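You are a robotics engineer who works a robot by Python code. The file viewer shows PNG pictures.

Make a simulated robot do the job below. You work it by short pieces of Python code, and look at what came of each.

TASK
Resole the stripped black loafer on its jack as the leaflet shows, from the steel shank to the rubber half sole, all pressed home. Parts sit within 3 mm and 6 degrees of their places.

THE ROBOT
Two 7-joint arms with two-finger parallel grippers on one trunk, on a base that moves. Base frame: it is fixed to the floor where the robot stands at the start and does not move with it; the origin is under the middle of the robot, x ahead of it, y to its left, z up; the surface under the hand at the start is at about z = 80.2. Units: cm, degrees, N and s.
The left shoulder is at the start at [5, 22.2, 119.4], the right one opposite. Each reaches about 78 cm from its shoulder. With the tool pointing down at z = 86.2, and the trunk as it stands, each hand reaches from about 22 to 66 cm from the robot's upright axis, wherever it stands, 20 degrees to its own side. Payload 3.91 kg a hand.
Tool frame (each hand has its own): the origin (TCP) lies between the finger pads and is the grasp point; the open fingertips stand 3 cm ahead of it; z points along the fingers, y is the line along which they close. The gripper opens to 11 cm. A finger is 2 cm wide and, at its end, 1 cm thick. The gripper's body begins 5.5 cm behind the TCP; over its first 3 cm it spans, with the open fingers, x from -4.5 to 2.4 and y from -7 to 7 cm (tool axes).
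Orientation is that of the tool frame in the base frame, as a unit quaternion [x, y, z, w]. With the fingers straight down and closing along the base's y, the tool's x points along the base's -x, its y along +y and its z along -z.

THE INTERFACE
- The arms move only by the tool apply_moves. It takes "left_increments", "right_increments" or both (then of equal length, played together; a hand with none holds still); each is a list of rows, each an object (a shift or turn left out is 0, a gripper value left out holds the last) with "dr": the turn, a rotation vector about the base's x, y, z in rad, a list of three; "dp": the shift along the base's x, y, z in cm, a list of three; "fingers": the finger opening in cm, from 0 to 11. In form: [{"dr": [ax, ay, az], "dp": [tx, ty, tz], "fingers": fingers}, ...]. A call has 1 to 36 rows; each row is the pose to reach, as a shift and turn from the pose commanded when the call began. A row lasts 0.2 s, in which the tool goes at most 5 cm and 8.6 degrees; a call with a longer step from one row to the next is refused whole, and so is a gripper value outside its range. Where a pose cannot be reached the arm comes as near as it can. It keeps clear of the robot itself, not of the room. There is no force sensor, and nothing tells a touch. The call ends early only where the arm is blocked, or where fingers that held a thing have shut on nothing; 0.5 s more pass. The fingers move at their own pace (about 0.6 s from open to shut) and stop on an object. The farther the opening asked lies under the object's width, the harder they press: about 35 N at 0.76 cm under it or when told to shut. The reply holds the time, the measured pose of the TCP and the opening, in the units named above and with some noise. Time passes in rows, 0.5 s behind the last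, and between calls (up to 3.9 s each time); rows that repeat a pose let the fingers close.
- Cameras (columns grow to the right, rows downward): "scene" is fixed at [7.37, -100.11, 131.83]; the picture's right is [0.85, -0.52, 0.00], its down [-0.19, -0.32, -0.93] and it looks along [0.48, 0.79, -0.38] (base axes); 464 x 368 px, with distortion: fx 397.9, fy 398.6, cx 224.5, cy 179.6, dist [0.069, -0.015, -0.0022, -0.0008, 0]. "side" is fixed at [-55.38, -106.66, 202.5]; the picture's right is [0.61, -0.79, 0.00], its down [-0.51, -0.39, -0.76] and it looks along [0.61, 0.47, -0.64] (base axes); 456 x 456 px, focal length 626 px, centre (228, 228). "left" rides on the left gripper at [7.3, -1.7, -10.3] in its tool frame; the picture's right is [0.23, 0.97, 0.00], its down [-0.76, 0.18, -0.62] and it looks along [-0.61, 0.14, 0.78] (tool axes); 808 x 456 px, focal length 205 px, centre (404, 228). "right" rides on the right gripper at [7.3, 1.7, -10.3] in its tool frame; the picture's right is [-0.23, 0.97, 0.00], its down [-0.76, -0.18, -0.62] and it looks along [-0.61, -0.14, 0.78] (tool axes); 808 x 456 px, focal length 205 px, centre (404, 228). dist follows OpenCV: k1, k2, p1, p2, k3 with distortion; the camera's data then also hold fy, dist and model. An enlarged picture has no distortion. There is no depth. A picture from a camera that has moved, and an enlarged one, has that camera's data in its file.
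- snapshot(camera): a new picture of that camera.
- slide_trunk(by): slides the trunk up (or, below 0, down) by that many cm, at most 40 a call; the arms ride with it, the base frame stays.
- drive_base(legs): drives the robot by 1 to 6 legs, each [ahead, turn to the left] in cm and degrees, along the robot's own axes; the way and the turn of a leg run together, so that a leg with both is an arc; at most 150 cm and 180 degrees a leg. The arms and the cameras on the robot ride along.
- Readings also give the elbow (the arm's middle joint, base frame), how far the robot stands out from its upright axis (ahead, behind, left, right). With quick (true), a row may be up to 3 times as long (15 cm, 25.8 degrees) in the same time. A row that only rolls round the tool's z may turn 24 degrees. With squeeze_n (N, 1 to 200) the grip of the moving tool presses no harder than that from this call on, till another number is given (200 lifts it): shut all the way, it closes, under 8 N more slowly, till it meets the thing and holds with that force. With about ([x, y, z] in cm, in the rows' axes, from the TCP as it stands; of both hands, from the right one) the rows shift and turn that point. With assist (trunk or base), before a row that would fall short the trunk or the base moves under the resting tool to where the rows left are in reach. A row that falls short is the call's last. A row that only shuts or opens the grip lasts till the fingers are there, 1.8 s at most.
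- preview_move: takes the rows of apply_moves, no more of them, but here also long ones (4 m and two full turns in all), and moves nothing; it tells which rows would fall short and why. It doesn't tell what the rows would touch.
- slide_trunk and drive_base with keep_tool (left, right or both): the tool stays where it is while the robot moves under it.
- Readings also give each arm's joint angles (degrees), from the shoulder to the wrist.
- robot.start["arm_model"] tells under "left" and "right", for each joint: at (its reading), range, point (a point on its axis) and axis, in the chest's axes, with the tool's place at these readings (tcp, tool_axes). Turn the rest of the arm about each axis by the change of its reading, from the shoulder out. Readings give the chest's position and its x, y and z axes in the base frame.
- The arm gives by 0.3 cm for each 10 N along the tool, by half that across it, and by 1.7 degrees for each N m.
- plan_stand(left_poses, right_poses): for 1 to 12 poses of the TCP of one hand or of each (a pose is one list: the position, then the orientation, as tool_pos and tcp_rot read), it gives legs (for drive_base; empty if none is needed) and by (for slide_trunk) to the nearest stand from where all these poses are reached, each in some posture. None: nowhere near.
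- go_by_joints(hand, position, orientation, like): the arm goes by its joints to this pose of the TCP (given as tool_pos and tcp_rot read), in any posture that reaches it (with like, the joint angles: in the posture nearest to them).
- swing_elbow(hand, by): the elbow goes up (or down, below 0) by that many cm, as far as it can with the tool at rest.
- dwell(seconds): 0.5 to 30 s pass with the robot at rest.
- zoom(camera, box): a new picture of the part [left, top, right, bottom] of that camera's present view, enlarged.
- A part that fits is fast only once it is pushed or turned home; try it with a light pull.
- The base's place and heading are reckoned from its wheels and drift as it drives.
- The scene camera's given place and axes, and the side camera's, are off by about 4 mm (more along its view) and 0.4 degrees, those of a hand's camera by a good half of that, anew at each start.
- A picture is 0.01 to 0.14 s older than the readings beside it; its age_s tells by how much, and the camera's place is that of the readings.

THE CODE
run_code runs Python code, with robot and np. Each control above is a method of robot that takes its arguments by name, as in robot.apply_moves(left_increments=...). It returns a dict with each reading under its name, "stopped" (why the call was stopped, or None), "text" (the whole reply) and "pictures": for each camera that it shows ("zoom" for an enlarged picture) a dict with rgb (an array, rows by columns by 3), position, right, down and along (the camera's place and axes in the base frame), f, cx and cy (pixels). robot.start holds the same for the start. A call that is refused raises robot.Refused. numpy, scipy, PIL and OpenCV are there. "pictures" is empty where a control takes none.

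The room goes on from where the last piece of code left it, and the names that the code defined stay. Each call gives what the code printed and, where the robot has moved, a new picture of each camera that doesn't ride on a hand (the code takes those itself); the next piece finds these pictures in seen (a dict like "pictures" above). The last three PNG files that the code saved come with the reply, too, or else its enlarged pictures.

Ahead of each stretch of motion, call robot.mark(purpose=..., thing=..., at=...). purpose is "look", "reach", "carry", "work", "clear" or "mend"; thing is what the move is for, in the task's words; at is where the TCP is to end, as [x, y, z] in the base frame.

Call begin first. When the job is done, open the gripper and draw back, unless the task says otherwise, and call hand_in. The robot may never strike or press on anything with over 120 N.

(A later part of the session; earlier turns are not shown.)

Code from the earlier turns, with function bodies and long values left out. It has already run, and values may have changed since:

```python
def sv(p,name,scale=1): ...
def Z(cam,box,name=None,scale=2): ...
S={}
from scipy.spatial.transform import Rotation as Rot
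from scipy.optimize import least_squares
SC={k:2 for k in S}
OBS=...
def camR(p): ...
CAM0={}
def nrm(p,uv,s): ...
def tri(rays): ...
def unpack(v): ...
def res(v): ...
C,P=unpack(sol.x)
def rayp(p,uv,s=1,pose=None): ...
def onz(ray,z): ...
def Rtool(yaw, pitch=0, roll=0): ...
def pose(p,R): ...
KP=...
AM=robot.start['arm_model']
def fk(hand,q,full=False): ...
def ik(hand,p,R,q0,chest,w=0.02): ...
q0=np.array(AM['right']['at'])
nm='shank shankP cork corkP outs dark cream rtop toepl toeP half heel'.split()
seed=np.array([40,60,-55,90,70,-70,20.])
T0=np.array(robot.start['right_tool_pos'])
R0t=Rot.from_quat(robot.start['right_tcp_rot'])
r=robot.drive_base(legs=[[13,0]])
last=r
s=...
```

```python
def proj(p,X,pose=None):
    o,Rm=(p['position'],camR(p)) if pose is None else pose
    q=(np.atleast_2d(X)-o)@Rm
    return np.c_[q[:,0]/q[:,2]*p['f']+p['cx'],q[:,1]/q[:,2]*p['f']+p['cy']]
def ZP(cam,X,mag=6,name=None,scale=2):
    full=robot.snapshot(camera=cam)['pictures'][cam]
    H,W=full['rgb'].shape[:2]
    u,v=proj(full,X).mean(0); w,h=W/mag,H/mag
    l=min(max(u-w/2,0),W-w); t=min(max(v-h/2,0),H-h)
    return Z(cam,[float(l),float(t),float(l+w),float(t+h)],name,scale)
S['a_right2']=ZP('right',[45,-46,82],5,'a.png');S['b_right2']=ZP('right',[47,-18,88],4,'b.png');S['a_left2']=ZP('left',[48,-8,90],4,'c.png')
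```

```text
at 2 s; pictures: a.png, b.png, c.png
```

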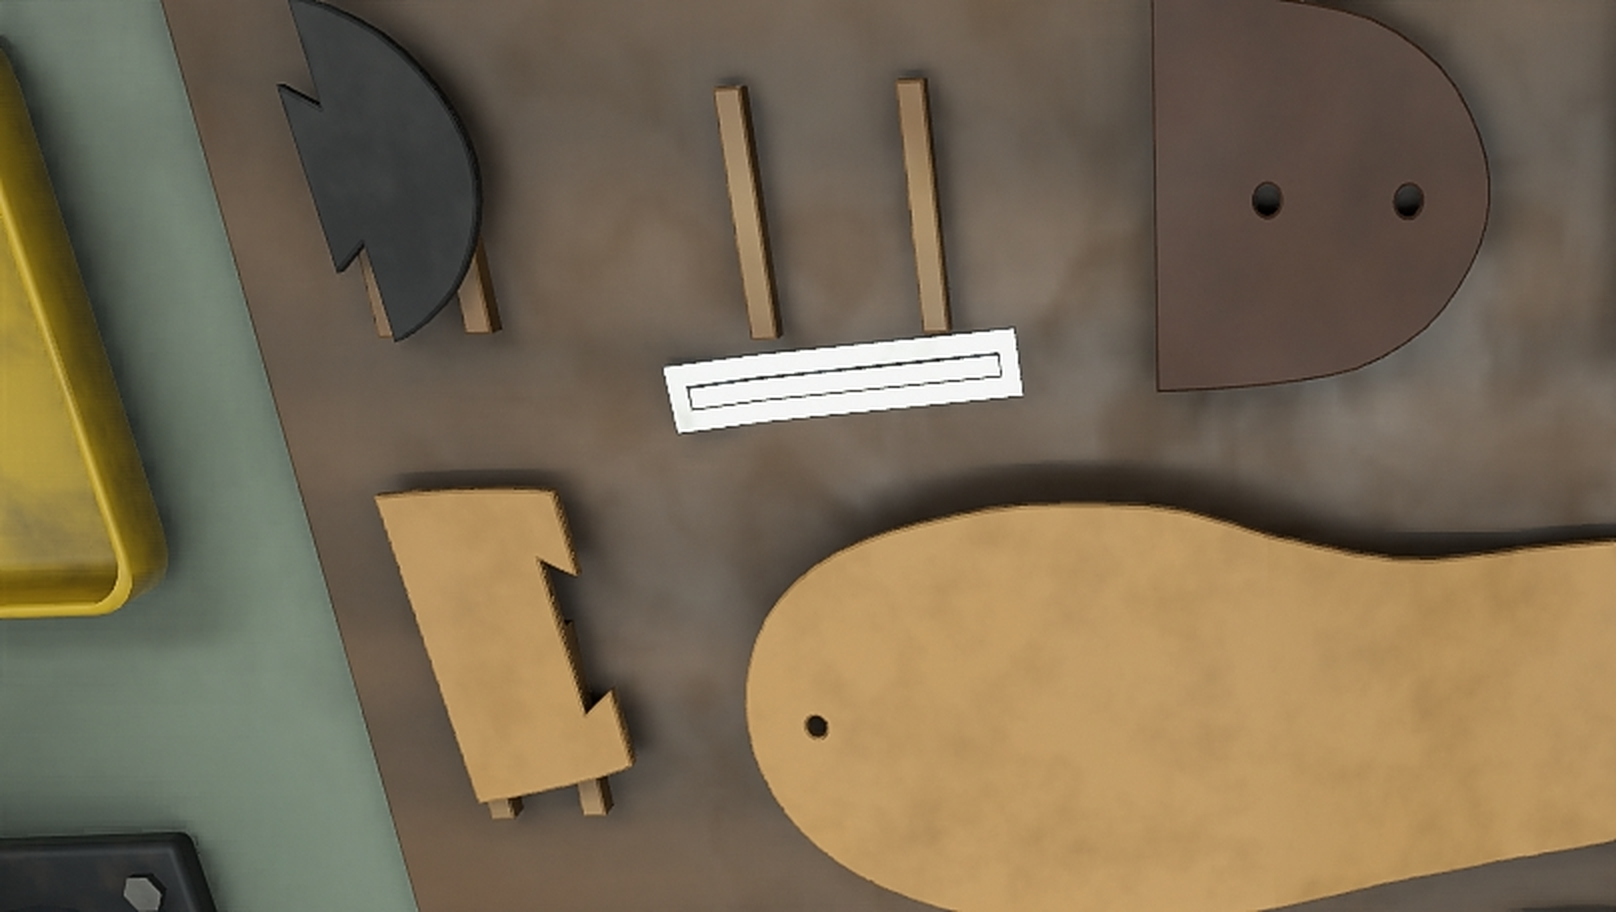

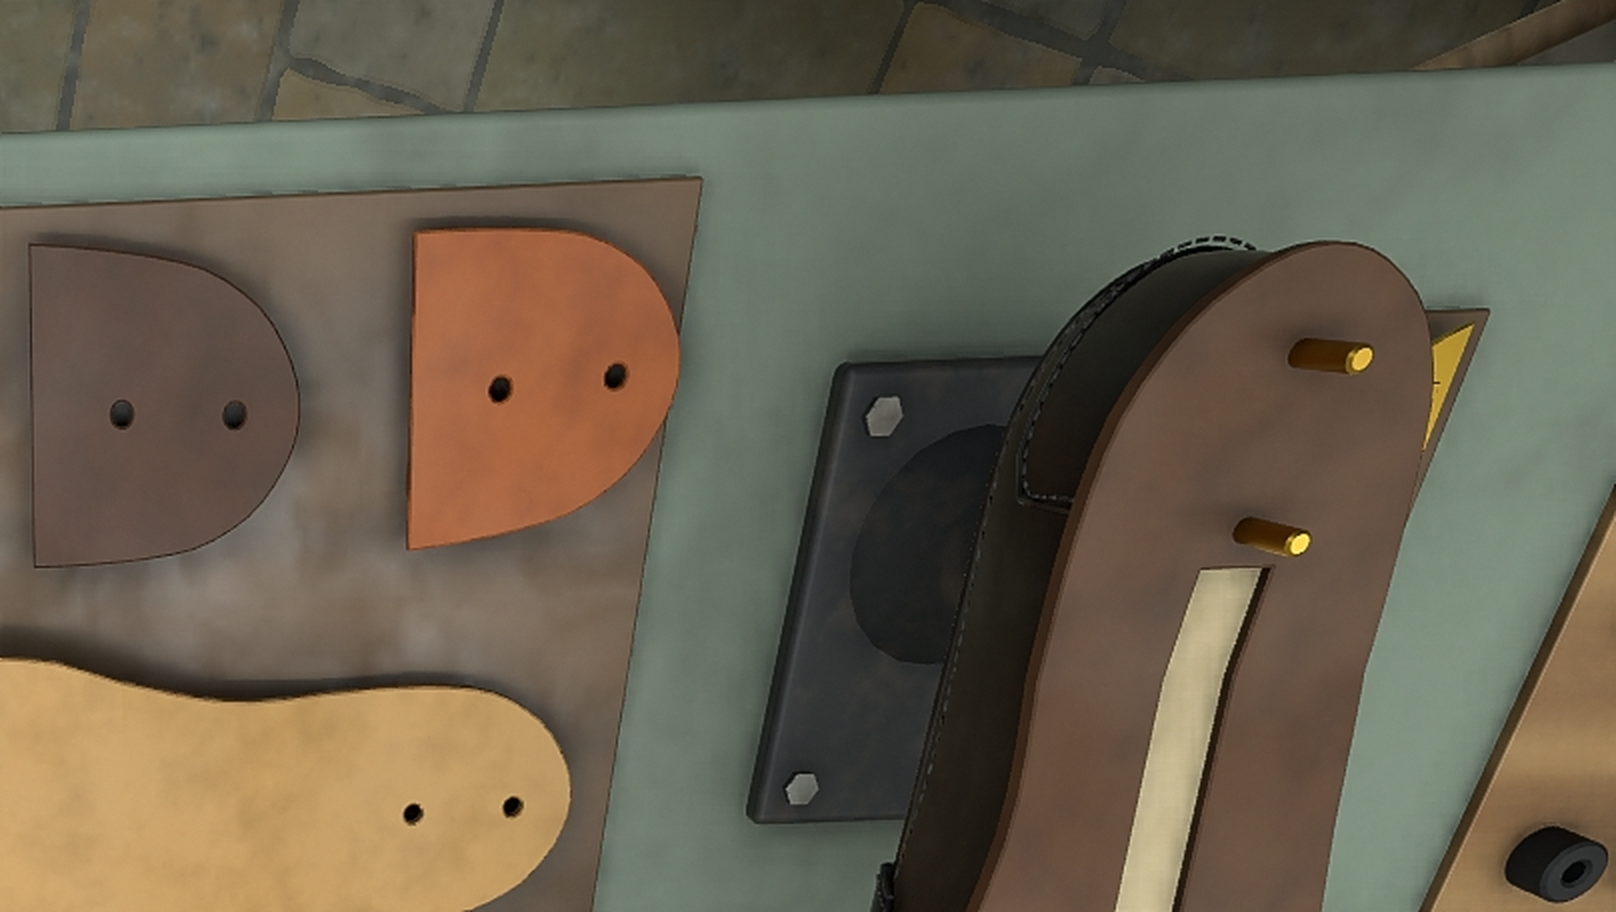

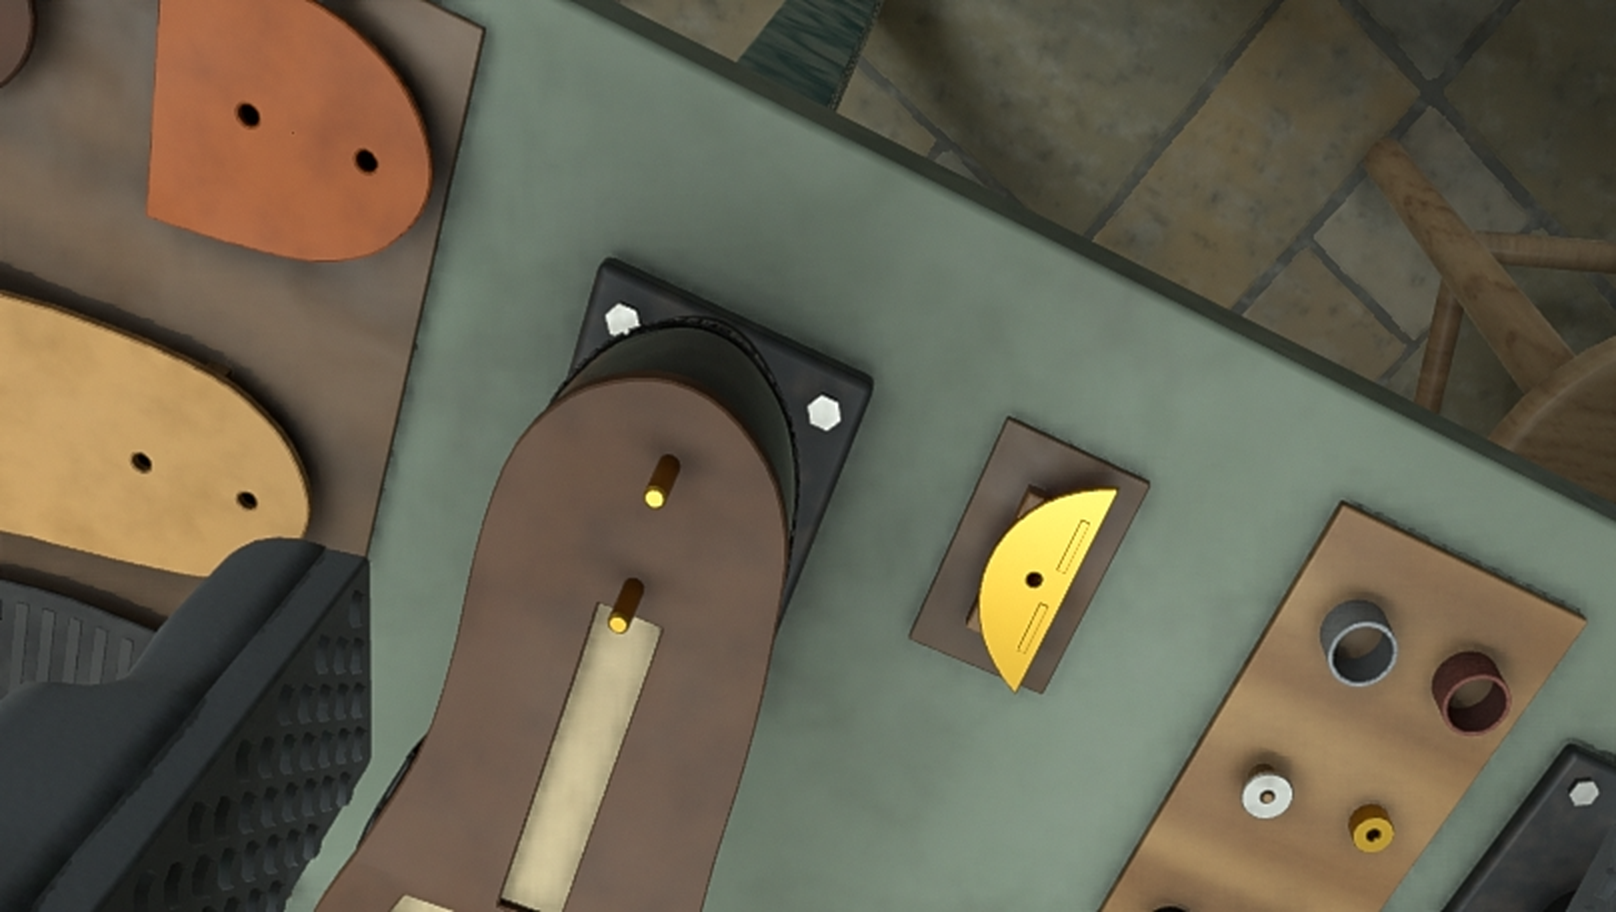

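```python
S['b_left2']=ZP('left',[62,-13,97],5,'a.png');S['c_right2']=ZP('right',[62,-42,82],5,'b.png');S['l2_side']=ZP('side',[57,-12,92],5,'c.png',3)
for k in S: SC.setdefault(k,2)
SC['l2_side']=3
```

```text
at 2 s; pictures: a.png, b.png, c.png
```

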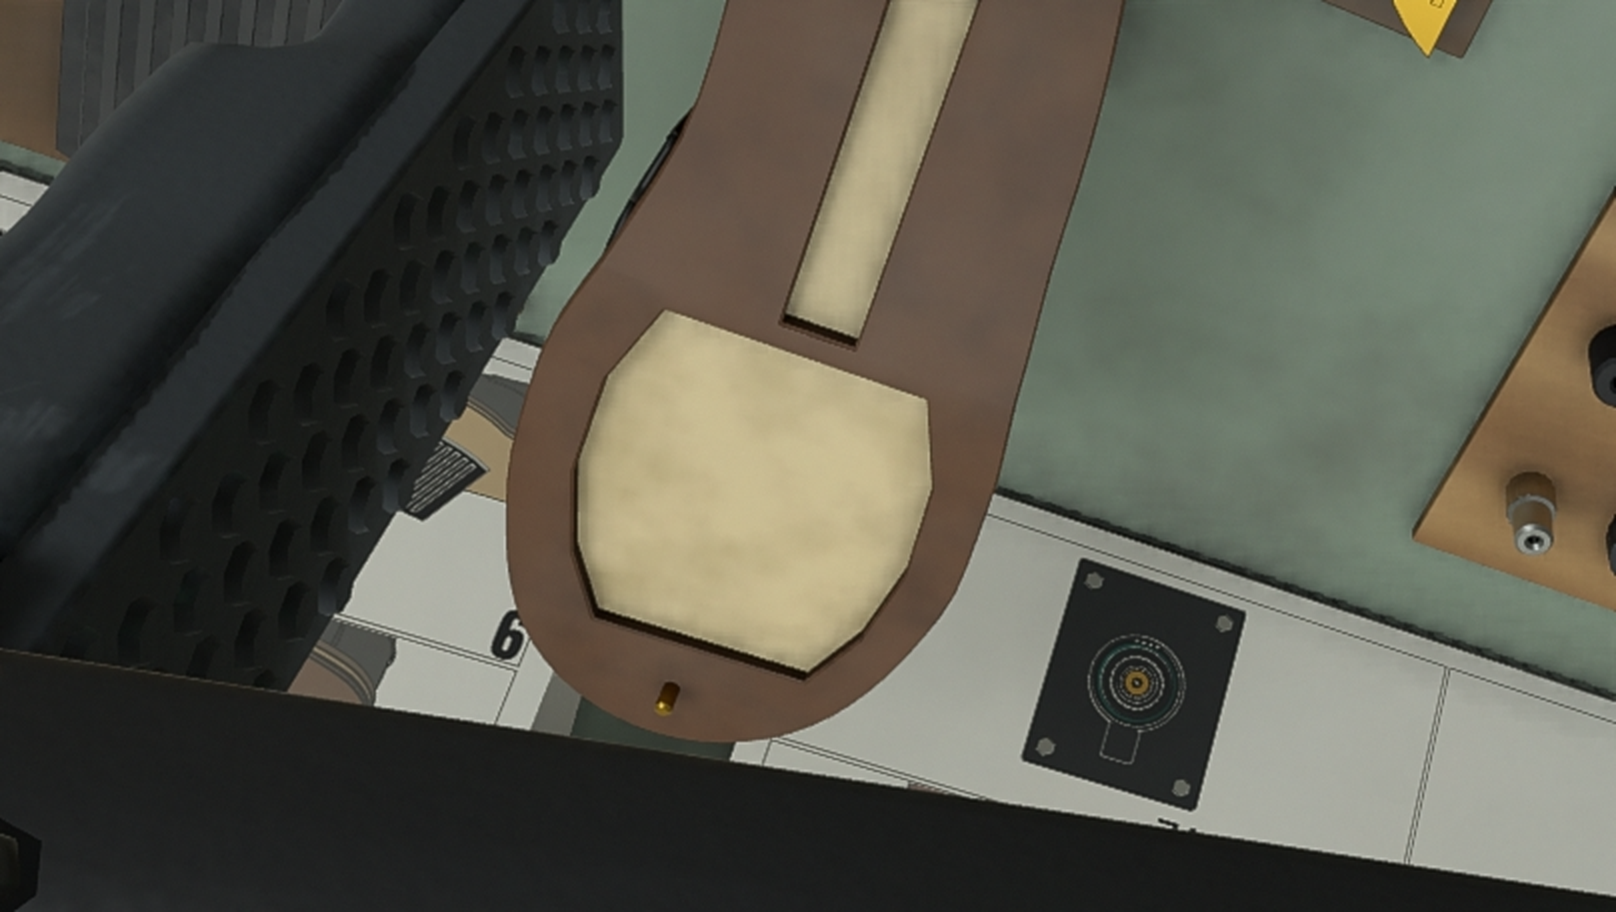

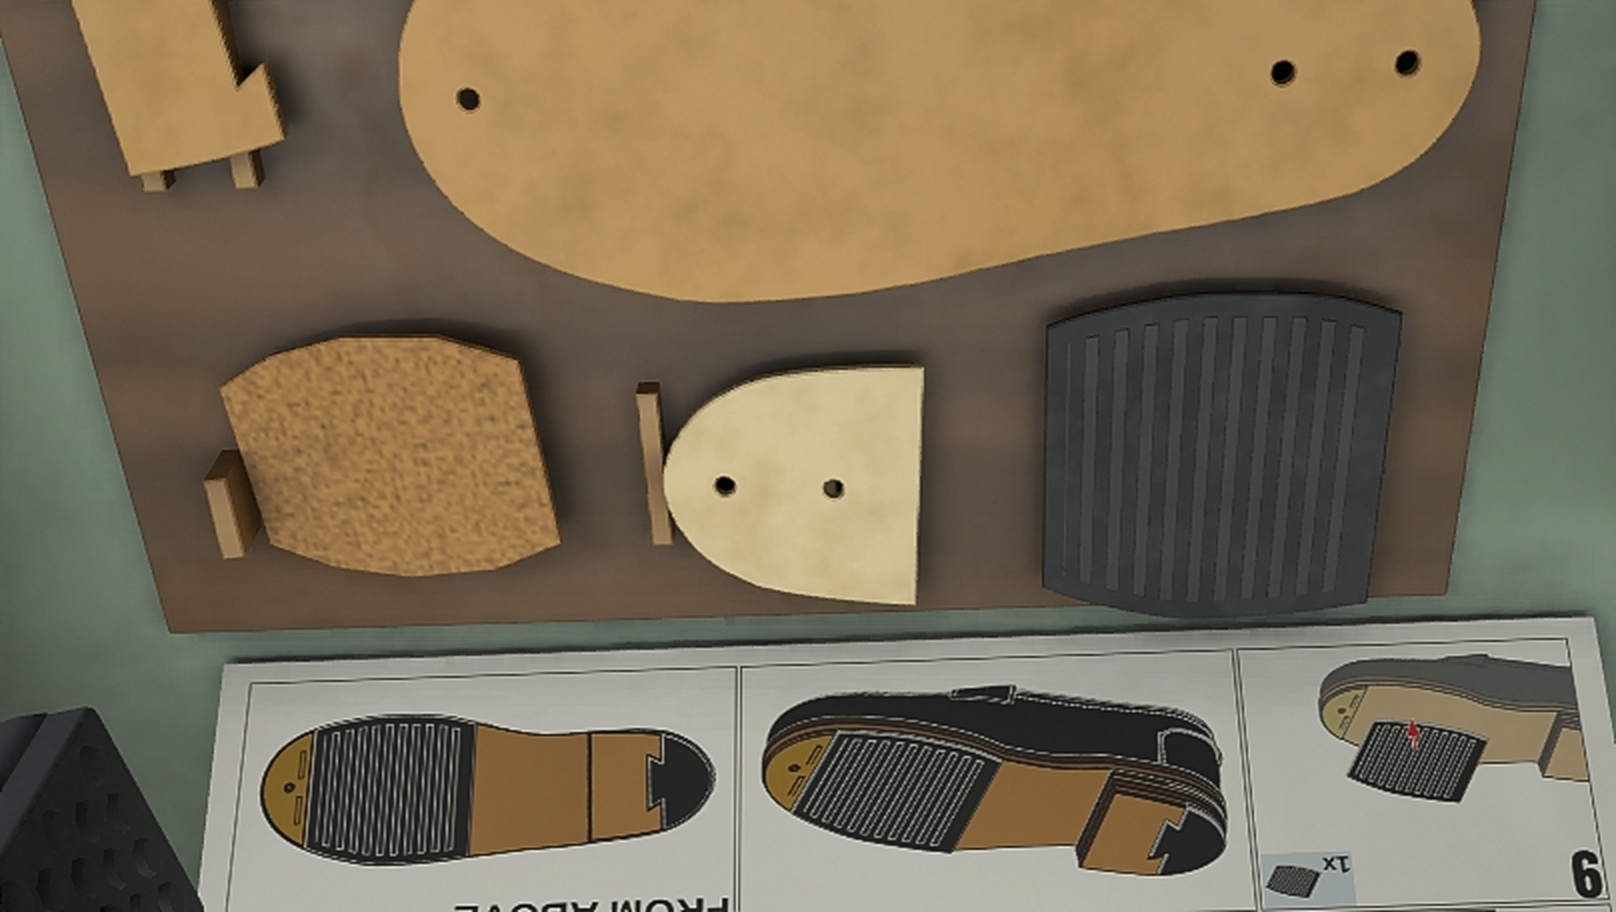

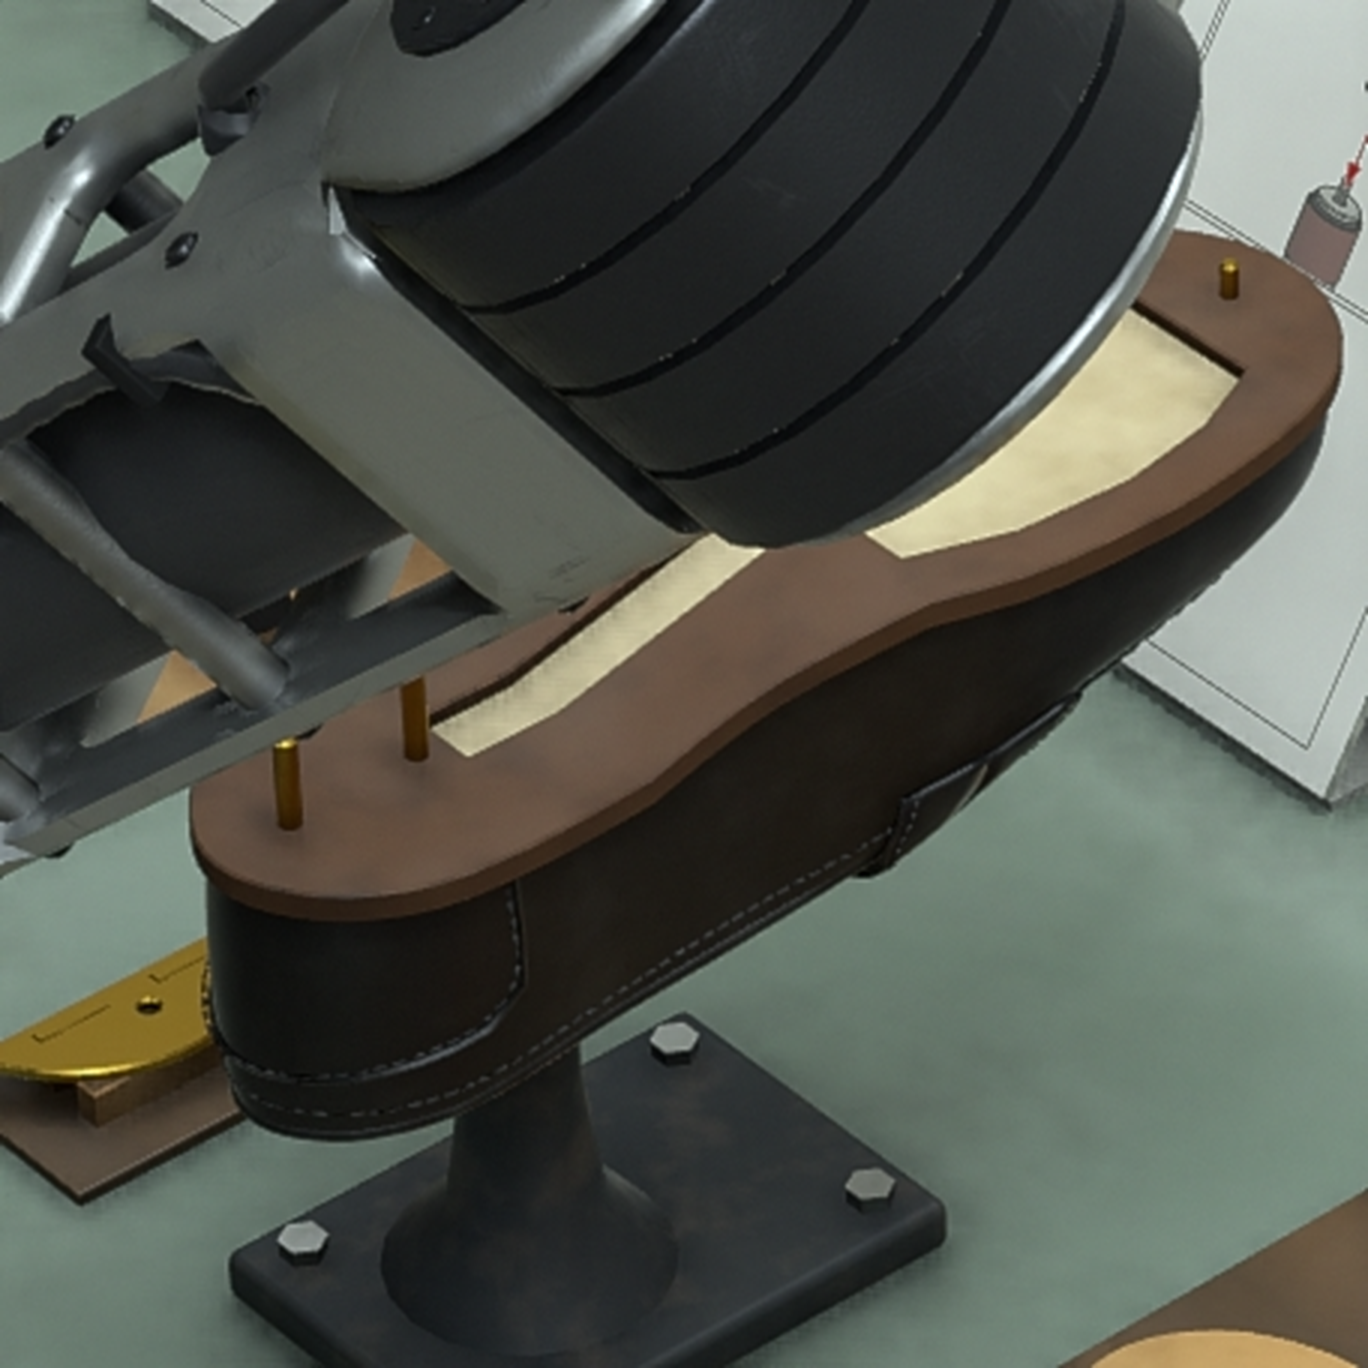

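```python
OBS.update({
'a_right2':dict(dk_h1=(1408,201),dk_h2=(1267,200),dk_cf=(1158,390),os_h3=(816,726),sk_bn=(664,368),sk_bf=(679,433),sk_sn=(1014,328),sk_sf=(1023,395),lt_bn=(374,495),lt_bf=(479,802),lt_kn=(552,491),lt_kf=(629,767),lt_ni=(537,558),lt_fi=(585,714),lt_no=(575,575),lt_fo=(609,692),rt_no=(277,86),rt_fo=(336,273),rt_f=(394,342),rt_ni=(320,107),rt_fi=(363,245),be1_a=(752,338),be1_b=(776,338),be2_a=(923,331),be2_b=(948,330)),
'b_right2':dict(dk_h1=(234,415),dk_h2=(122,414),dk_cn=(30,244),dk_cf=(35,567),or_h1=(616,376),or_h2=(500,389),or_cn=(416,234),or_cf=(409,549),os_h1=(513,806),os_h2=(413,814),mat_nl=(702,178),b_nr=(884,416),b_fr=(802,789),p1t=(1360,359),p2t=(1297,543),sr_hr=(1199,570),sr_hl=(1273,565),tp_n=(1474,323)),
'a_left2':dict(or_h1=(366,160),or_h2=(248,114),or_cf=(148,215),os_h1=(247,500),os_h2=(141,462),mat_nl=(486,30),b_nr=(622,320),b_nl=(824,412),p1t=(654,497),p2t=(617,623),sr_hr=(597,602),sr_hl=(663,627),tp_h=(1034,579),tp_n=(1117,488),tp_f=(1015,692),cr_br=(405,895)),
'b_left2':dict(sr_tr=(780,323),sr_tl=(856,350),cr_br=(665,308),cr_bl=(928,399),cr_fr=(594,618),cr_fl=(806,682),p3t=(664,706),p3b=(670,690),tp_f=(1428,57)),
'c_right2':dict(os_h3=(468,99),os_h2=(1282,72),os_h1=(1407,62),cr_h1=(725,486),cr_h2=(833,489),cr_cn=(923,369),cr_cf=(915,604),mat_fr=(171,633),mat_fl=(1446,595),ck_nn=(220,388),ck_nf=(270,544),ck_wn=(517,359),ck_wf=(559,544),hs_rn=(1047,326),hs_rf=(1042,586),hs_ln=(1402,314),hs_lf=(1367,602),lt_bf=(130,176),lt_kf=(283,140)),
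'l2_side':dict(p1t=(285,741),p1b=(290,823),p2b=(416,754),p3t=(1229,262),p3b=(1228,292),cr_fr=(1247,371),cr_br=(900,559),sr_hr=(467,758),tp_h=(149,1004),b_nl=(303,1238),b_fl=(675,1038),b_fr=(870,1184)),
})
OBS['lo_left']['tp_f']=(1091,486)
OBS['toe_scene'].update(cr_fr=(1108,488),p3t=(1141,384),p3b=(1139,431))
def stn(k): return k.split('_')[-1]
LEVEL=[['mat_nl','mat_nr','mat_fl','mat_fr'],['b_nl','b_nr','b_fl','b_fr']]
from scipy.sparse import lil_matrix
def bundle(verbose=True):
    global C,P,HE,OFF
    ST={}
    for k in OBS: ST.setdefault(stn(k),(np.array(S[k]['position']),camR(S[k])))
    sts=list(ST)
    ob=[(stn(k),n,nrm(S[k],(uv[0]+.5,uv[1]+.5),SC[k]),S[k]['f'],k) for k,d in OBS.items() for n,uv in d.items()]
    names=sorted({n for n in {o[1] for o in ob} if len({o[0] for o in ob if o[1]==n})>=2})
    ob=[o for o in ob if o[1] in names]
    P0=np.array([P[n] if n in P else tri([(ST[c][0],ST[c][1]@np.r_[x,1]) for c,m,x,f,k in ob if m==n]) for n in names])
    si=np.array([sts.index(o[0]) for o in ob]);pi=np.array([names.index(o[1]) for o in ob]);X=np.array([o[2] for o in ob]);F=np.array([o[3] for o in ob])
    O0=np.array([ST[c][0] for c in sts]);R0=np.array([ST[c][1] for c in sts]);ns=len(sts)
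    dist=np.linalg.norm(P0[pi]-O0[si],axis=1); sig=np.hypot(0.45,0.012*F/dist)
    def un(v):
        a=v[:6*ns].reshape(ns,6)
        return O0+a[:,:3],Rot.from_rotvec(a[:,3:]).as_matrix()@R0,v[6*ns:6*ns+12].reshape(2,6),v[6*ns+12:6*ns+15],v[6*ns+15:].reshape(-1,3),a
    def res(v):
        O,Rm,he,off,Pp,a=un(v)
        q=np.einsum('ni,nij->nj',Pp[pi]-O[si],Rm[si]); r=[((q[:,:2]/q[:,2:]-X)*(F/sig)[:,None]).ravel()]
        for i,c in enumerate(sts):
            d=a[i].copy()
            if c in('scene','side','left','right'):
                d[:3]-=np.array([off[0],off[1],0])+np.cross([0,0,off[2]],O0[i]); d[5]-=off[2]
            if c in('scene','side'): r+=[d[:3]/.35,d[3:]/np.radians(.3)]
            else:
                h=he[0 if c.startswith('left') else 1]
                r+=[(d[:3]-R0[i]@h[:3])/.07,(d[3:]-R0[i]@h[3:])/np.radians(.09)]
        r+=[he[:,:3].ravel()/.15,he[:,3:].ravel()/np.radians(.17),off/np.array([.4,.3,np.radians(.3)])]
        for g in LEVEL:
            z=Pp[[names.index(n) for n in g],2]; r.append((z-z.mean())/.02)
        return np.concatenate(r)
    sol=least_squares(res,np.r_[np.zeros(6*ns+15),P0.ravel()],loss='soft_l1',x_scale='jac')
    O,Rm,HE,OFF,Pp,a=un(sol.x); r=res(sol.x)
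    C={c:(O[i],Rm[i]) for i,c in enumerate(sts)}; P={n:Pp[i] for i,n in enumerate(names)}
    if verbose:
        print('rms',np.sqrt(np.mean(r[:2*len(ob)]**2)),'HE',HE[:,:3],np.degrees(HE[:,3:]),'off',OFF[:2],np.degrees(OFF[2]))
        for i,c in enumerate(sts): print(c,a[i,:3],np.degrees(a[i,3:]))
        for i,o in enumerate(ob):
            if np.hypot(*r[2*i:2*i+2])>2.5: print('out',o[4],o[1],r[2*i:2*i+2]*sig[i])
bundle()
ang=np.radians(-11.4); UV=np.array([[np.cos(ang),np.sin(ang),0],[-np.sin(ang),np.cos(ang),0],[0,0,1]])
for n in P: print(n,P[n],(UV@P[n])[:2])
```

```text
rms 0.7021120374553594 HE [[-0.011 -0.088 -0.092]
 [ 0.084  0.003  0.15 ]] [[ 0.196  0.082  0.193]
 [-0.143 -0.007  0.166]] off [-0.037 -0.041] -0.0862137517795777
scene [-0.366 -0.303  0.168] [-0.288 -0.026  0.044]
side [0.218 0.137 0.272] [ 0.24   0.028 -0.025]
right [ 0.021  0.001 -0.103] [ 0.091 -0.175 -0.259]
left [-0.17  -0.131  0.053] [ 0.124  0.266 -0.184]
right2 [ 0.133  0.05  -0.149] [ 0.047 -0.184 -0.126]
left2 [-0.14  -0.027 -0.015] [ 0.179  0.245 -0.118]
out m2_left ck_nn [ 0.158 -1.26 ]
out heel_scene tp_n [ 0.973 -1.676]
out hs_scene hs_lf [-1.589  0.985]
out b_left2 p3t [-0.111  1.951]
out c_right2 hs_lf [-0.13   1.388]
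b_fl [58.474 -9.833 82.121] [59.264  1.919]
b_fr [ 57.224 -15.874  82.121] [59.233 -4.25 ]
b_nl [49.102 -7.922 82.122] [49.699  1.94 ]
b_nr [ 47.857 -13.977  82.126] [49.676 -4.242]
be1_a [ 42.8   -46.329  81.727] [ 51.113 -36.956]
be1_b [ 42.904 -45.791  81.714] [ 51.109 -36.407]
be2_a [ 43.586 -42.486  81.733] [ 51.123 -33.033]
be2_b [ 43.697 -41.924  81.689] [ 51.122 -32.46 ]
ck_nf [ 61.523 -58.075  81.367] [ 71.789 -44.768]
ck_nn [ 56.821 -57.545  81.195] [ 67.074 -45.179]
ck_wf [ 62.818 -49.405  82.816] [ 71.344 -36.014]
ck_wn [ 57.487 -48.754  82.68 ] [ 65.989 -36.43 ]
cr_bl [ 59.591 -10.573  96.901] [60.505  1.415]
cr_br [ 58.439 -15.955  96.916] [60.44 -4.09]
cr_cf [ 67.415 -40.028  82.178] [ 73.997 -25.913]
cr_cn [ 60.466 -38.194  82.172] [ 66.822 -25.489]
cr_fl [ 68.511 -12.703  96.86 ] [69.67   1.089]
cr_fr [ 67.455 -17.503  96.901] [69.584 -3.825]
cr_h1 [ 62.515 -44.456  82.142] [ 70.069 -31.223]
cr_h2 [ 63.303 -41.479  82.187] [ 70.253 -28.148]
dk_cf [ 45.896 -37.565  82.093] [ 52.415 -27.752]
dk_cn [ 38.833 -35.799  82.113] [ 45.143 -27.417]
dk_h1 [ 43.675 -31.301  82.187] [ 49.001 -22.051]
dk_h2 [ 42.939 -34.296  82.176] [ 48.871 -25.132]
hs_lf [ 70.728 -27.     81.903] [ 74.669 -12.487]
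hs_ln [ 62.075 -25.301  81.999] [ 65.852 -12.533]
hs_rf [ 67.795 -36.261  82.037] [ 73.625 -22.145]
hs_rn [ 60.223 -34.701  81.995] [ 65.894 -22.113]
lt_bf [ 50.651 -56.87   82.315] [ 60.893 -45.736]
lt_bn [ 43.65  -56.058  82.288] [ 53.869 -46.325]
lt_fi [ 49.306 -53.289  82.348] [ 58.866 -42.492]
lt_fo [ 48.955 -52.46   82.288] [ 58.358 -41.748]
lt_kf [ 50.755 -52.688  82.332] [ 60.168 -41.616]
lt_kn [ 44.541 -51.957  82.285] [ 53.932 -42.128]
lt_ni [ 45.776 -52.883  82.327] [ 55.325 -42.791]
lt_no [ 46.325 -52.167  82.298] [ 55.722 -41.981]
mat_fl [ 71.557 -24.502  80.832] [74.988 -9.875]
mat_fr [ 63.746 -62.547  80.834] [ 74.851 -48.713]
mat_nl [ 41.63  -18.405  80.827] [44.446 -9.814]
mat_nr [ 33.876 -56.407  80.822] [ 44.357 -48.598]
or_cf [ 47.992 -27.02   82.102] [ 52.386 -17.001]
or_cn [ 40.95  -26.011  82.097] [ 45.284 -17.404]
or_h1 [ 45.218 -21.112  82.193] [ 48.499 -11.758]
or_h2 [ 44.781 -24.169  82.195] [ 48.675 -14.841]
os_h1 [ 55.578 -24.711  82.308] [ 59.366 -13.238]
os_h2 [ 55.081 -27.765  82.294] [ 59.483 -16.33 ]
os_h3 [ 50.585 -47.373  83.872] [ 58.951 -36.44 ]
p1b [ 46.597 -10.699  95.382] [47.793 -1.278]
p1t [ 46.597 -10.719  97.362] [47.797 -1.297]
p2b [ 49.635 -11.226  95.407] [50.875 -1.194]
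p2t [ 49.63  -11.249  97.374] [50.875 -1.217]
p3b [ 69.262 -15.75   97.031] [71.009 -1.749]
p3t [ 69.272 -15.718  97.714] [71.012 -1.716]
rt_f [ 40.907 -54.08   82.306] [ 50.789 -44.927]
rt_fi [ 39.061 -53.852  82.301] [ 48.934 -45.068]
rt_fo [ 39.396 -54.701  82.307] [ 49.431 -45.835]
rt_n [ 34.788 -53.32   82.26 ] [ 44.641 -45.391]
rt_ni [ 36.64  -53.562  82.332] [ 46.504 -45.263]
rt_no [ 36.093 -54.276  82.288] [ 46.109 -46.071]
sk_bf [ 44.177 -48.811  81.502] [ 52.953 -39.116]
sk_bn [ 42.853 -48.594  81.513] [ 51.613 -39.165]
sk_sf [ 45.367 -40.736  81.023] [ 52.524 -30.965]
sk_sn [ 44.045 -40.525  81.029] [ 51.186 -31.02 ]
sr_hl [ 50.515 -10.469  95.299] [51.588 -0.278]
sr_hr [ 50.216 -12.021  95.306] [51.601 -1.859]
sr_tl [ 58.647 -12.12   96.869] [59.886 -0.289]
sr_tr [ 58.324 -13.68   96.875] [59.878 -1.881]
tp_f [56.708 -0.302 82.171] [55.648 10.913]
tp_h [52.732 -0.624 82.171] [51.815  9.812]
tp_n [49.383  1.187 82.13 ] [48.174 10.924]
at 2 s; pictures: none, as the robot has not moved
```

```python
from math import comb
CMD={h:[np.array(last[h+'_tool_pos']),Rtool(0)] for h in('left','right')}
GRIP={'left':11.,'right':11.}
LOG=[]
def W(u,v,z): return UV.T@np.array([u,v,z],float)
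def bez(cp,s):
    n=len(cp)-1; return sum(comb(n,i)*np.outer(s**i*(1-s)**(n-i),cp[i]) for i in range(n+1))
def mkpath(hand,p,R=None,via=(),fing=None,vmax=4.4,wmax=8.0,rs=(0,1),N=None,fs=(0,1),start=None):
    p0,R0=start if start is not None else CMD[hand]; R=R0 if R is None else R
    cp=[p0]+[np.array(v,float) for v in via]+[np.array(p,float)]
    s=np.linspace(0,1,600); X=bez(cp,s); rv=(R*R0.inv()).as_rotvec()
    a=np.clip((s-rs[0])/(rs[1]-rs[0]),0,1)
    cost=np.r_[0,np.cumsum(np.maximum(np.linalg.norm(np.diff(X,axis=0),axis=1)/vmax,np.diff(a)*np.degrees(np.linalg.norm(rv))/wmax)+1e-9)]
    T=cost[-1]
    if N is None: N=int(np.ceil(T))+(2 if T>2.5 else 1 if T>1 else 0)
    w=np.minimum(1,np.minimum(np.arange(1,N+1),np.arange(N,0,-1))/3.) if N>4 else np.ones(N)
    ss=np.interp(np.cumsum(w)/w.sum()*T,cost,s)
    out=[]
    for t in ss:
        f=None if fing is None else GRIP[hand]+(fing-GRIP[hand])*float(np.clip((t-fs[0])/(fs[1]-fs[0]),0,1))
        out.append((bez(cp,np.array([t]))[0],Rot.from_rotvec(rv*np.clip((t-rs[0])/(rs[1]-rs[0]),0,1))*R0,f))
    return out
def rows(hand,path):
    p0,R0=CMD[hand]; o=[]
    for p,R,f in path:
        d={'dp':[float(x) for x in p-p0],'dr':[float(x) for x in (R*R0.inv()).as_rotvec()]}
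        if f is not None: d['fingers']=float(f)
        o.append(d)
    return o
def run(right=None,left=None,preview=False,**kw):
    global last
    a={}
    if right: a['right_increments']=rows('right',right)
    if left: a['left_increments']=rows('left',left)
    if preview: print(robot.preview_move(**a)['text']); return
    r=robot.apply_moves(**a,**kw); last=r
    for h,pa in(('right',right),('left',left)):
        if not pa: continue
        CMD[h]=[pa[-1][0].copy(),pa[-1][1]]
        fl=[f for _,_,f in pa if f is not None]
        if fl: GRIP[h]=fl[-1]
        e=np.array(r[h+'_tool_pos'])-CMD[h][0]; er=np.degrees((Rot.from_quat(r[h+'_tcp_rot'])*CMD[h][1].inv()).as_rotvec())
        print(h,'n',len(pa),'t',r['clock'],'pos',r[h+'_tool_pos'],'err',e,'rot',er,'w',r[h+'_width'],'q',r[h+'_joint angles'],'el',r[h+'_elbow'],'chest',r['chest position'][2])
        LOG.append((h,CMD[h][0].copy(),CMD[h][1],e,er,r[h+'_width']))
    if r['stopped']: print('STOPPED',r['stopped'],r['text'])
    return r
print('drill top',tri([rayp(robot.start['pictures']['scene'],(175,127)),rayp(robot.start['pictures']['side'],(130,136))]))
g=W(52.05,-34.72,80.83+2.85)
pr=mkpath('right',g+[0,0,4],Rtool(81.6),via=[g+[0,0,20]],fing=2.6,rs=(0,.9),fs=(0,.7))
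pl=mkpath('left',[47,18,118],N=len(pr))
run(pr,pl,preview=True)
```

```text
drill top [61.192 21.18  97.314]
every row is in reach
at 2 s; pictures: scene, side
```

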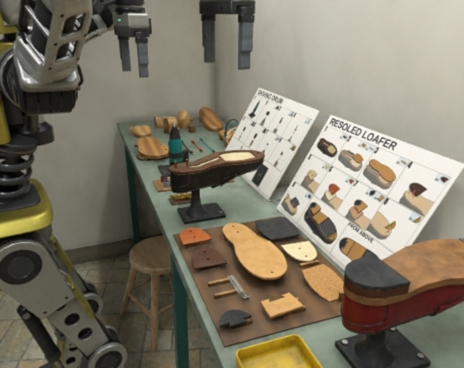

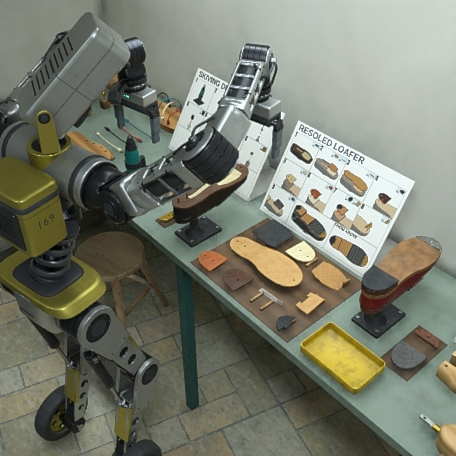

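```python
pl=mkpath('left',[47,19,114],N=len(pr))
robot.mark(purpose='reach',thing='steel shank',at=[float(x) for x in g])
r=run(pr,pl)
S['a_right3']=ZP('right',[44,-44,81],2,'a.png');S['b_right3']=ZP('right',[44,-44.5,82],4,'b.png');S['s3_scene']=ZP('scene',[44,-44.5,83],6,'c.png',2)
```

```text
right n 13 t 4.7 pos [44.4, -44.48, 87.56] err [ 0.24  -0.157 -0.12 ] rot [ 0.075 -0.087 -0.522] w 2.61 q [11.1, 89.4, -36.0, 108.8, 81.1, -66.5, -60.5] el [18.96, -52.04, 118.66] chest 119.38
left n 13 t 4.7 pos [46.86, 18.95, 114.02] err [-0.14 -0.05  0.02] rot [ 0.     0.229 -0.115] w 11.0 q [107.6, 52.6, -81.5, 120.4, -68.8, 103.5, -108.7] el [36.19, 44.79, 125.93] chest 119.38
at 5 s; pictures: scene, side, a.png, b.png, c.png
```

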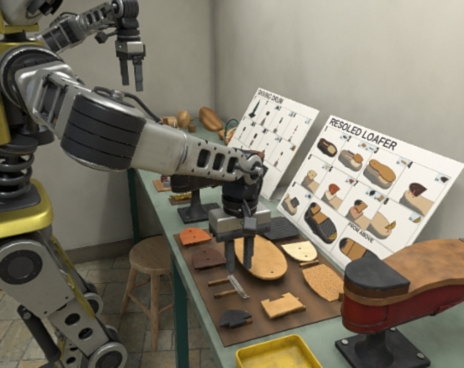

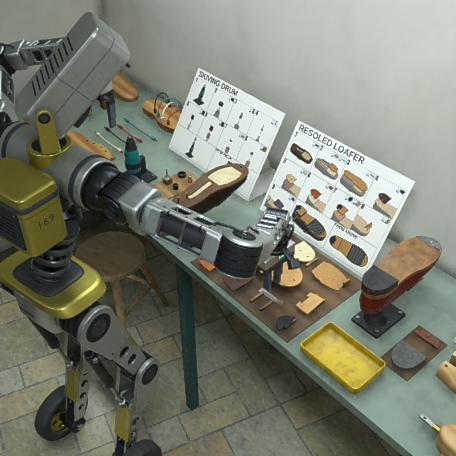

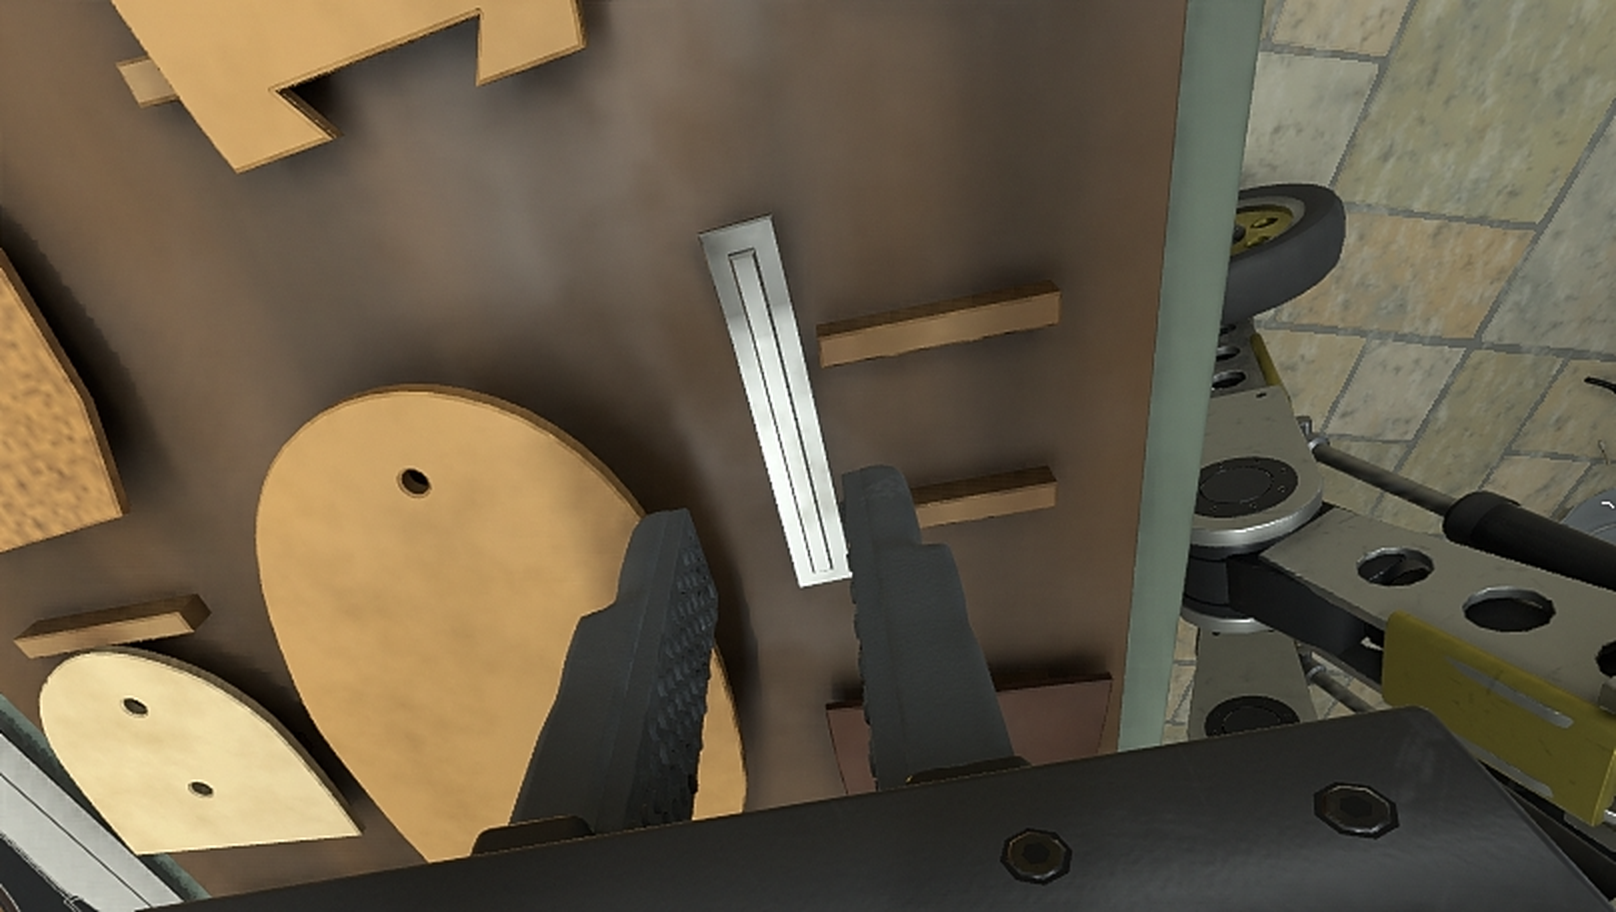

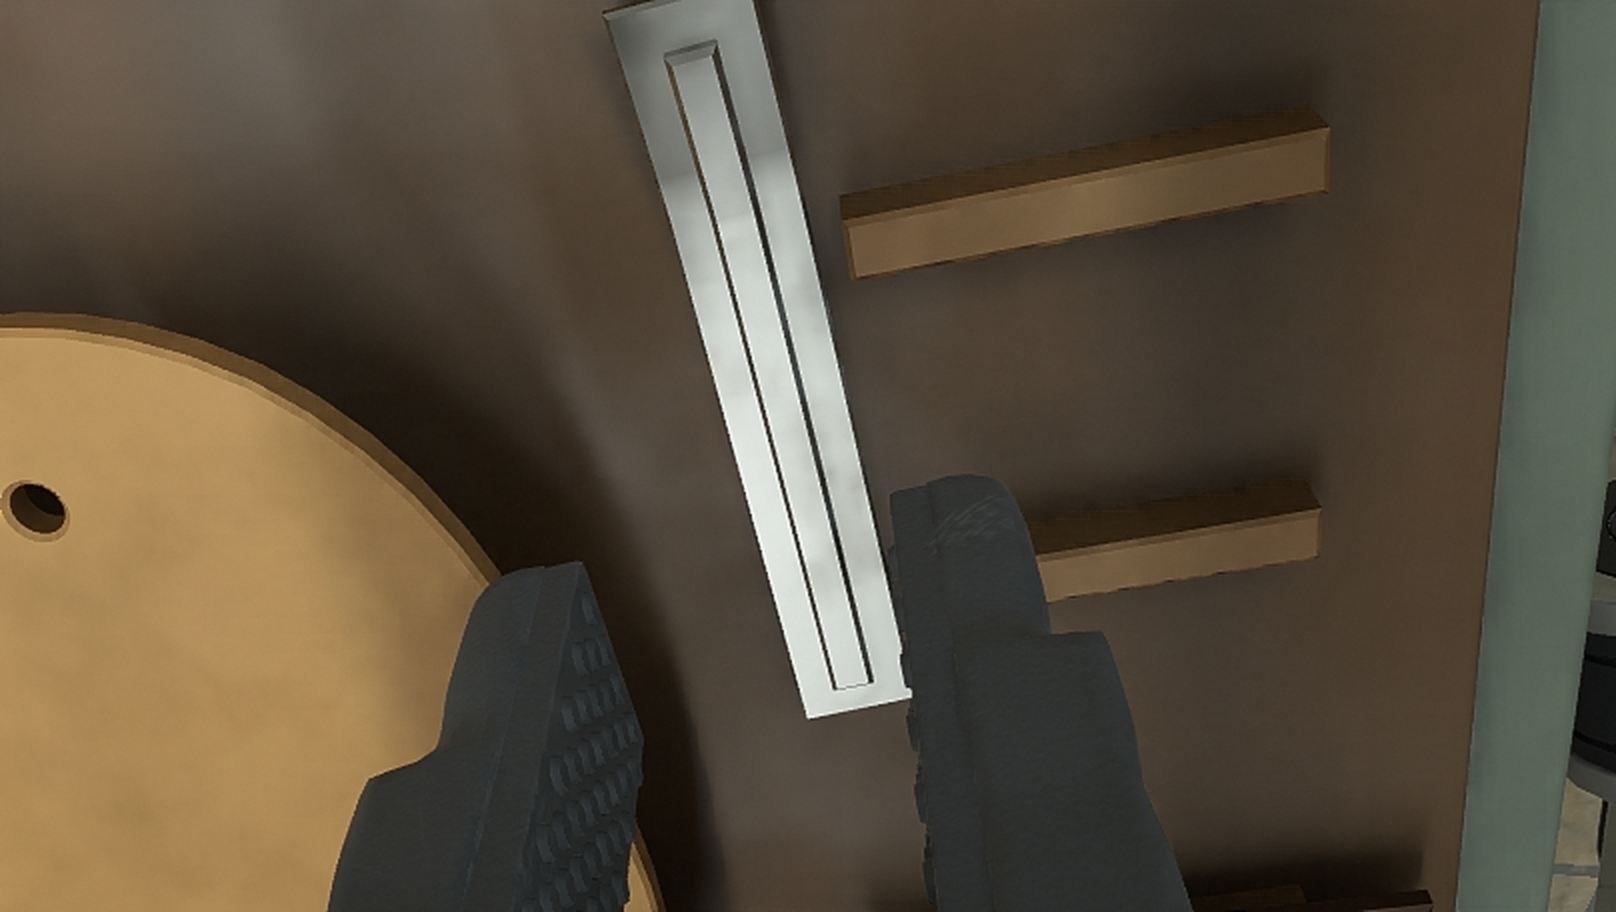

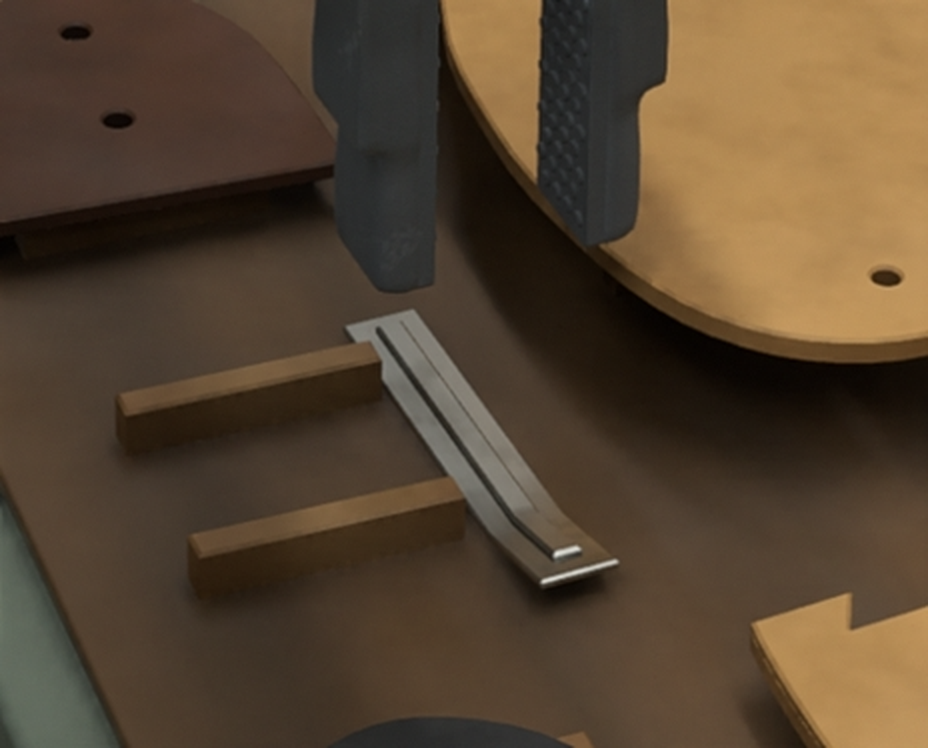

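```python
for k in S: SC.setdefault(k,2)
OBS.update({'a_right3':dict(os_h3=(414,483),cr_h1=(134,707),cr_h2=(201,789),cr_cn=(360,835),cr_cf=(138,854),sk_bf=(698,236),sk_bn=(772,216),sk_sf=(801,587),dk_cf=(827,710),dk_cn=(1112,680),lt_kf=(236,172),lt_kn=(583,46),lt_no=(477,85),lt_ni=(479,8),lt_fi=(274,90),lt_fo=(334,138),be1_a=(819,338),be1_b=(824,367)),
'b_right3':dict(f3_mp=(582,560),f3_mm=(644,745),f3_pp=(890,492)),
's3_scene':dict(f3_mp=(585,247),f3_mm=(538,183),f3_pp=(434,286),os_h3=(886,276))})
bundle()
def tool(r=None,h='right'):
    r=r or last; return np.array(r[h+'_tool_pos']),Rot.from_quat(r[h+'_tcp_rot'])
T,Rt=tool()
for n in ['f3_mp','f3_mm','f3_pp']: print(n,P[n],UV@P[n],'tool',Rt.inv().apply(P[n]-T),'cam',C['right3'][1].T@(P[n]-C['right3'][0]))
for n in ['sk_bf','sk_bn','sk_sf','sk_sn','mat_nr','be1_b','be2_a']: print(n,UV@P[n])
print('cam in tool',Rt.inv().apply(C['right3'][0]-T)); print(Rt.inv().as_matrix()@C['right3'][1])
print('given cam in tool',Rt.inv().apply(S['a_right3']['position']-T)); print(Rt.inv().as_matrix()@camR(S['a_right3']))
```

```text
rms 0.706366749578838 HE [[ 0.062 -0.099 -0.086]
 [ 0.117 -0.006  0.127]] [[ 0.213  0.093  0.197]
 [-0.125 -0.024  0.154]] off [-0.06  -0.041] -0.07852181662401306
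scene [-0.42  -0.375  0.147] [-0.28  -0.008  0.051]
side [0.086 0.038 0.389] [ 0.246  0.047 -0.018]
right [-0.005  0.04  -0.109] [ 0.094 -0.152 -0.252]
left [-0.216 -0.052  0.043] [ 0.131  0.285 -0.175]
right2 [ 0.128  0.091 -0.16 ] [ 0.049 -0.16  -0.118]
left2 [-0.164  0.052 -0.029] [ 0.189  0.266 -0.11 ]
right3 [-0.084  0.101 -0.065] [ 0.137 -0.014 -0.147]
out m2_left ck_nn [ 0.147 -1.267]
out heel_scene tp_n [ 0.972 -1.645]
out hs_scene hs_lf [-1.581  0.997]
out b_left2 p3t [-0.113  1.949]
out c_right2 hs_lf [-0.134  1.389]
f3_mp [ 45.651 -45.517  85.027] [ 53.747 -35.596  85.027] tool [ 0.834 -1.393  2.533] cam [-1.728 -2.808 14.358]
f3_mm [ 45.989 -43.547  85.026] [ 53.689 -33.598  85.026] tool [-1.164 -1.422  2.537] cam [-1.299 -1.29  15.584]
f3_pp [ 42.939 -45.078  84.972] [ 51.002 -35.702  84.972] tool [0.821 1.354 2.585] cam [ 0.95  -3.323 14.017]
sk_bf [ 52.939 -39.097  81.395]
sk_bn [ 51.584 -39.152  81.41 ]
sk_sf [ 52.498 -30.935  80.92 ]
sk_sn [ 51.161 -30.991  80.923]
mat_nr [ 44.323 -48.599  80.717]
be1_b [ 51.081 -36.388  81.611]
be2_a [ 51.098 -33.008  81.629]
cam in tool [  7.074   1.823 -10.418]
[[-0.228 -0.758 -0.61 ]
 [ 0.974 -0.179 -0.142]
 [-0.002 -0.627  0.779]]
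given cam in tool [  7.16    1.724 -10.483]
[[-0.226 -0.76  -0.609]
 [ 0.974 -0.177 -0.14 ]
 [-0.001 -0.625  0.781]]
at 5 s; pictures: none, as the robot has not moved
```

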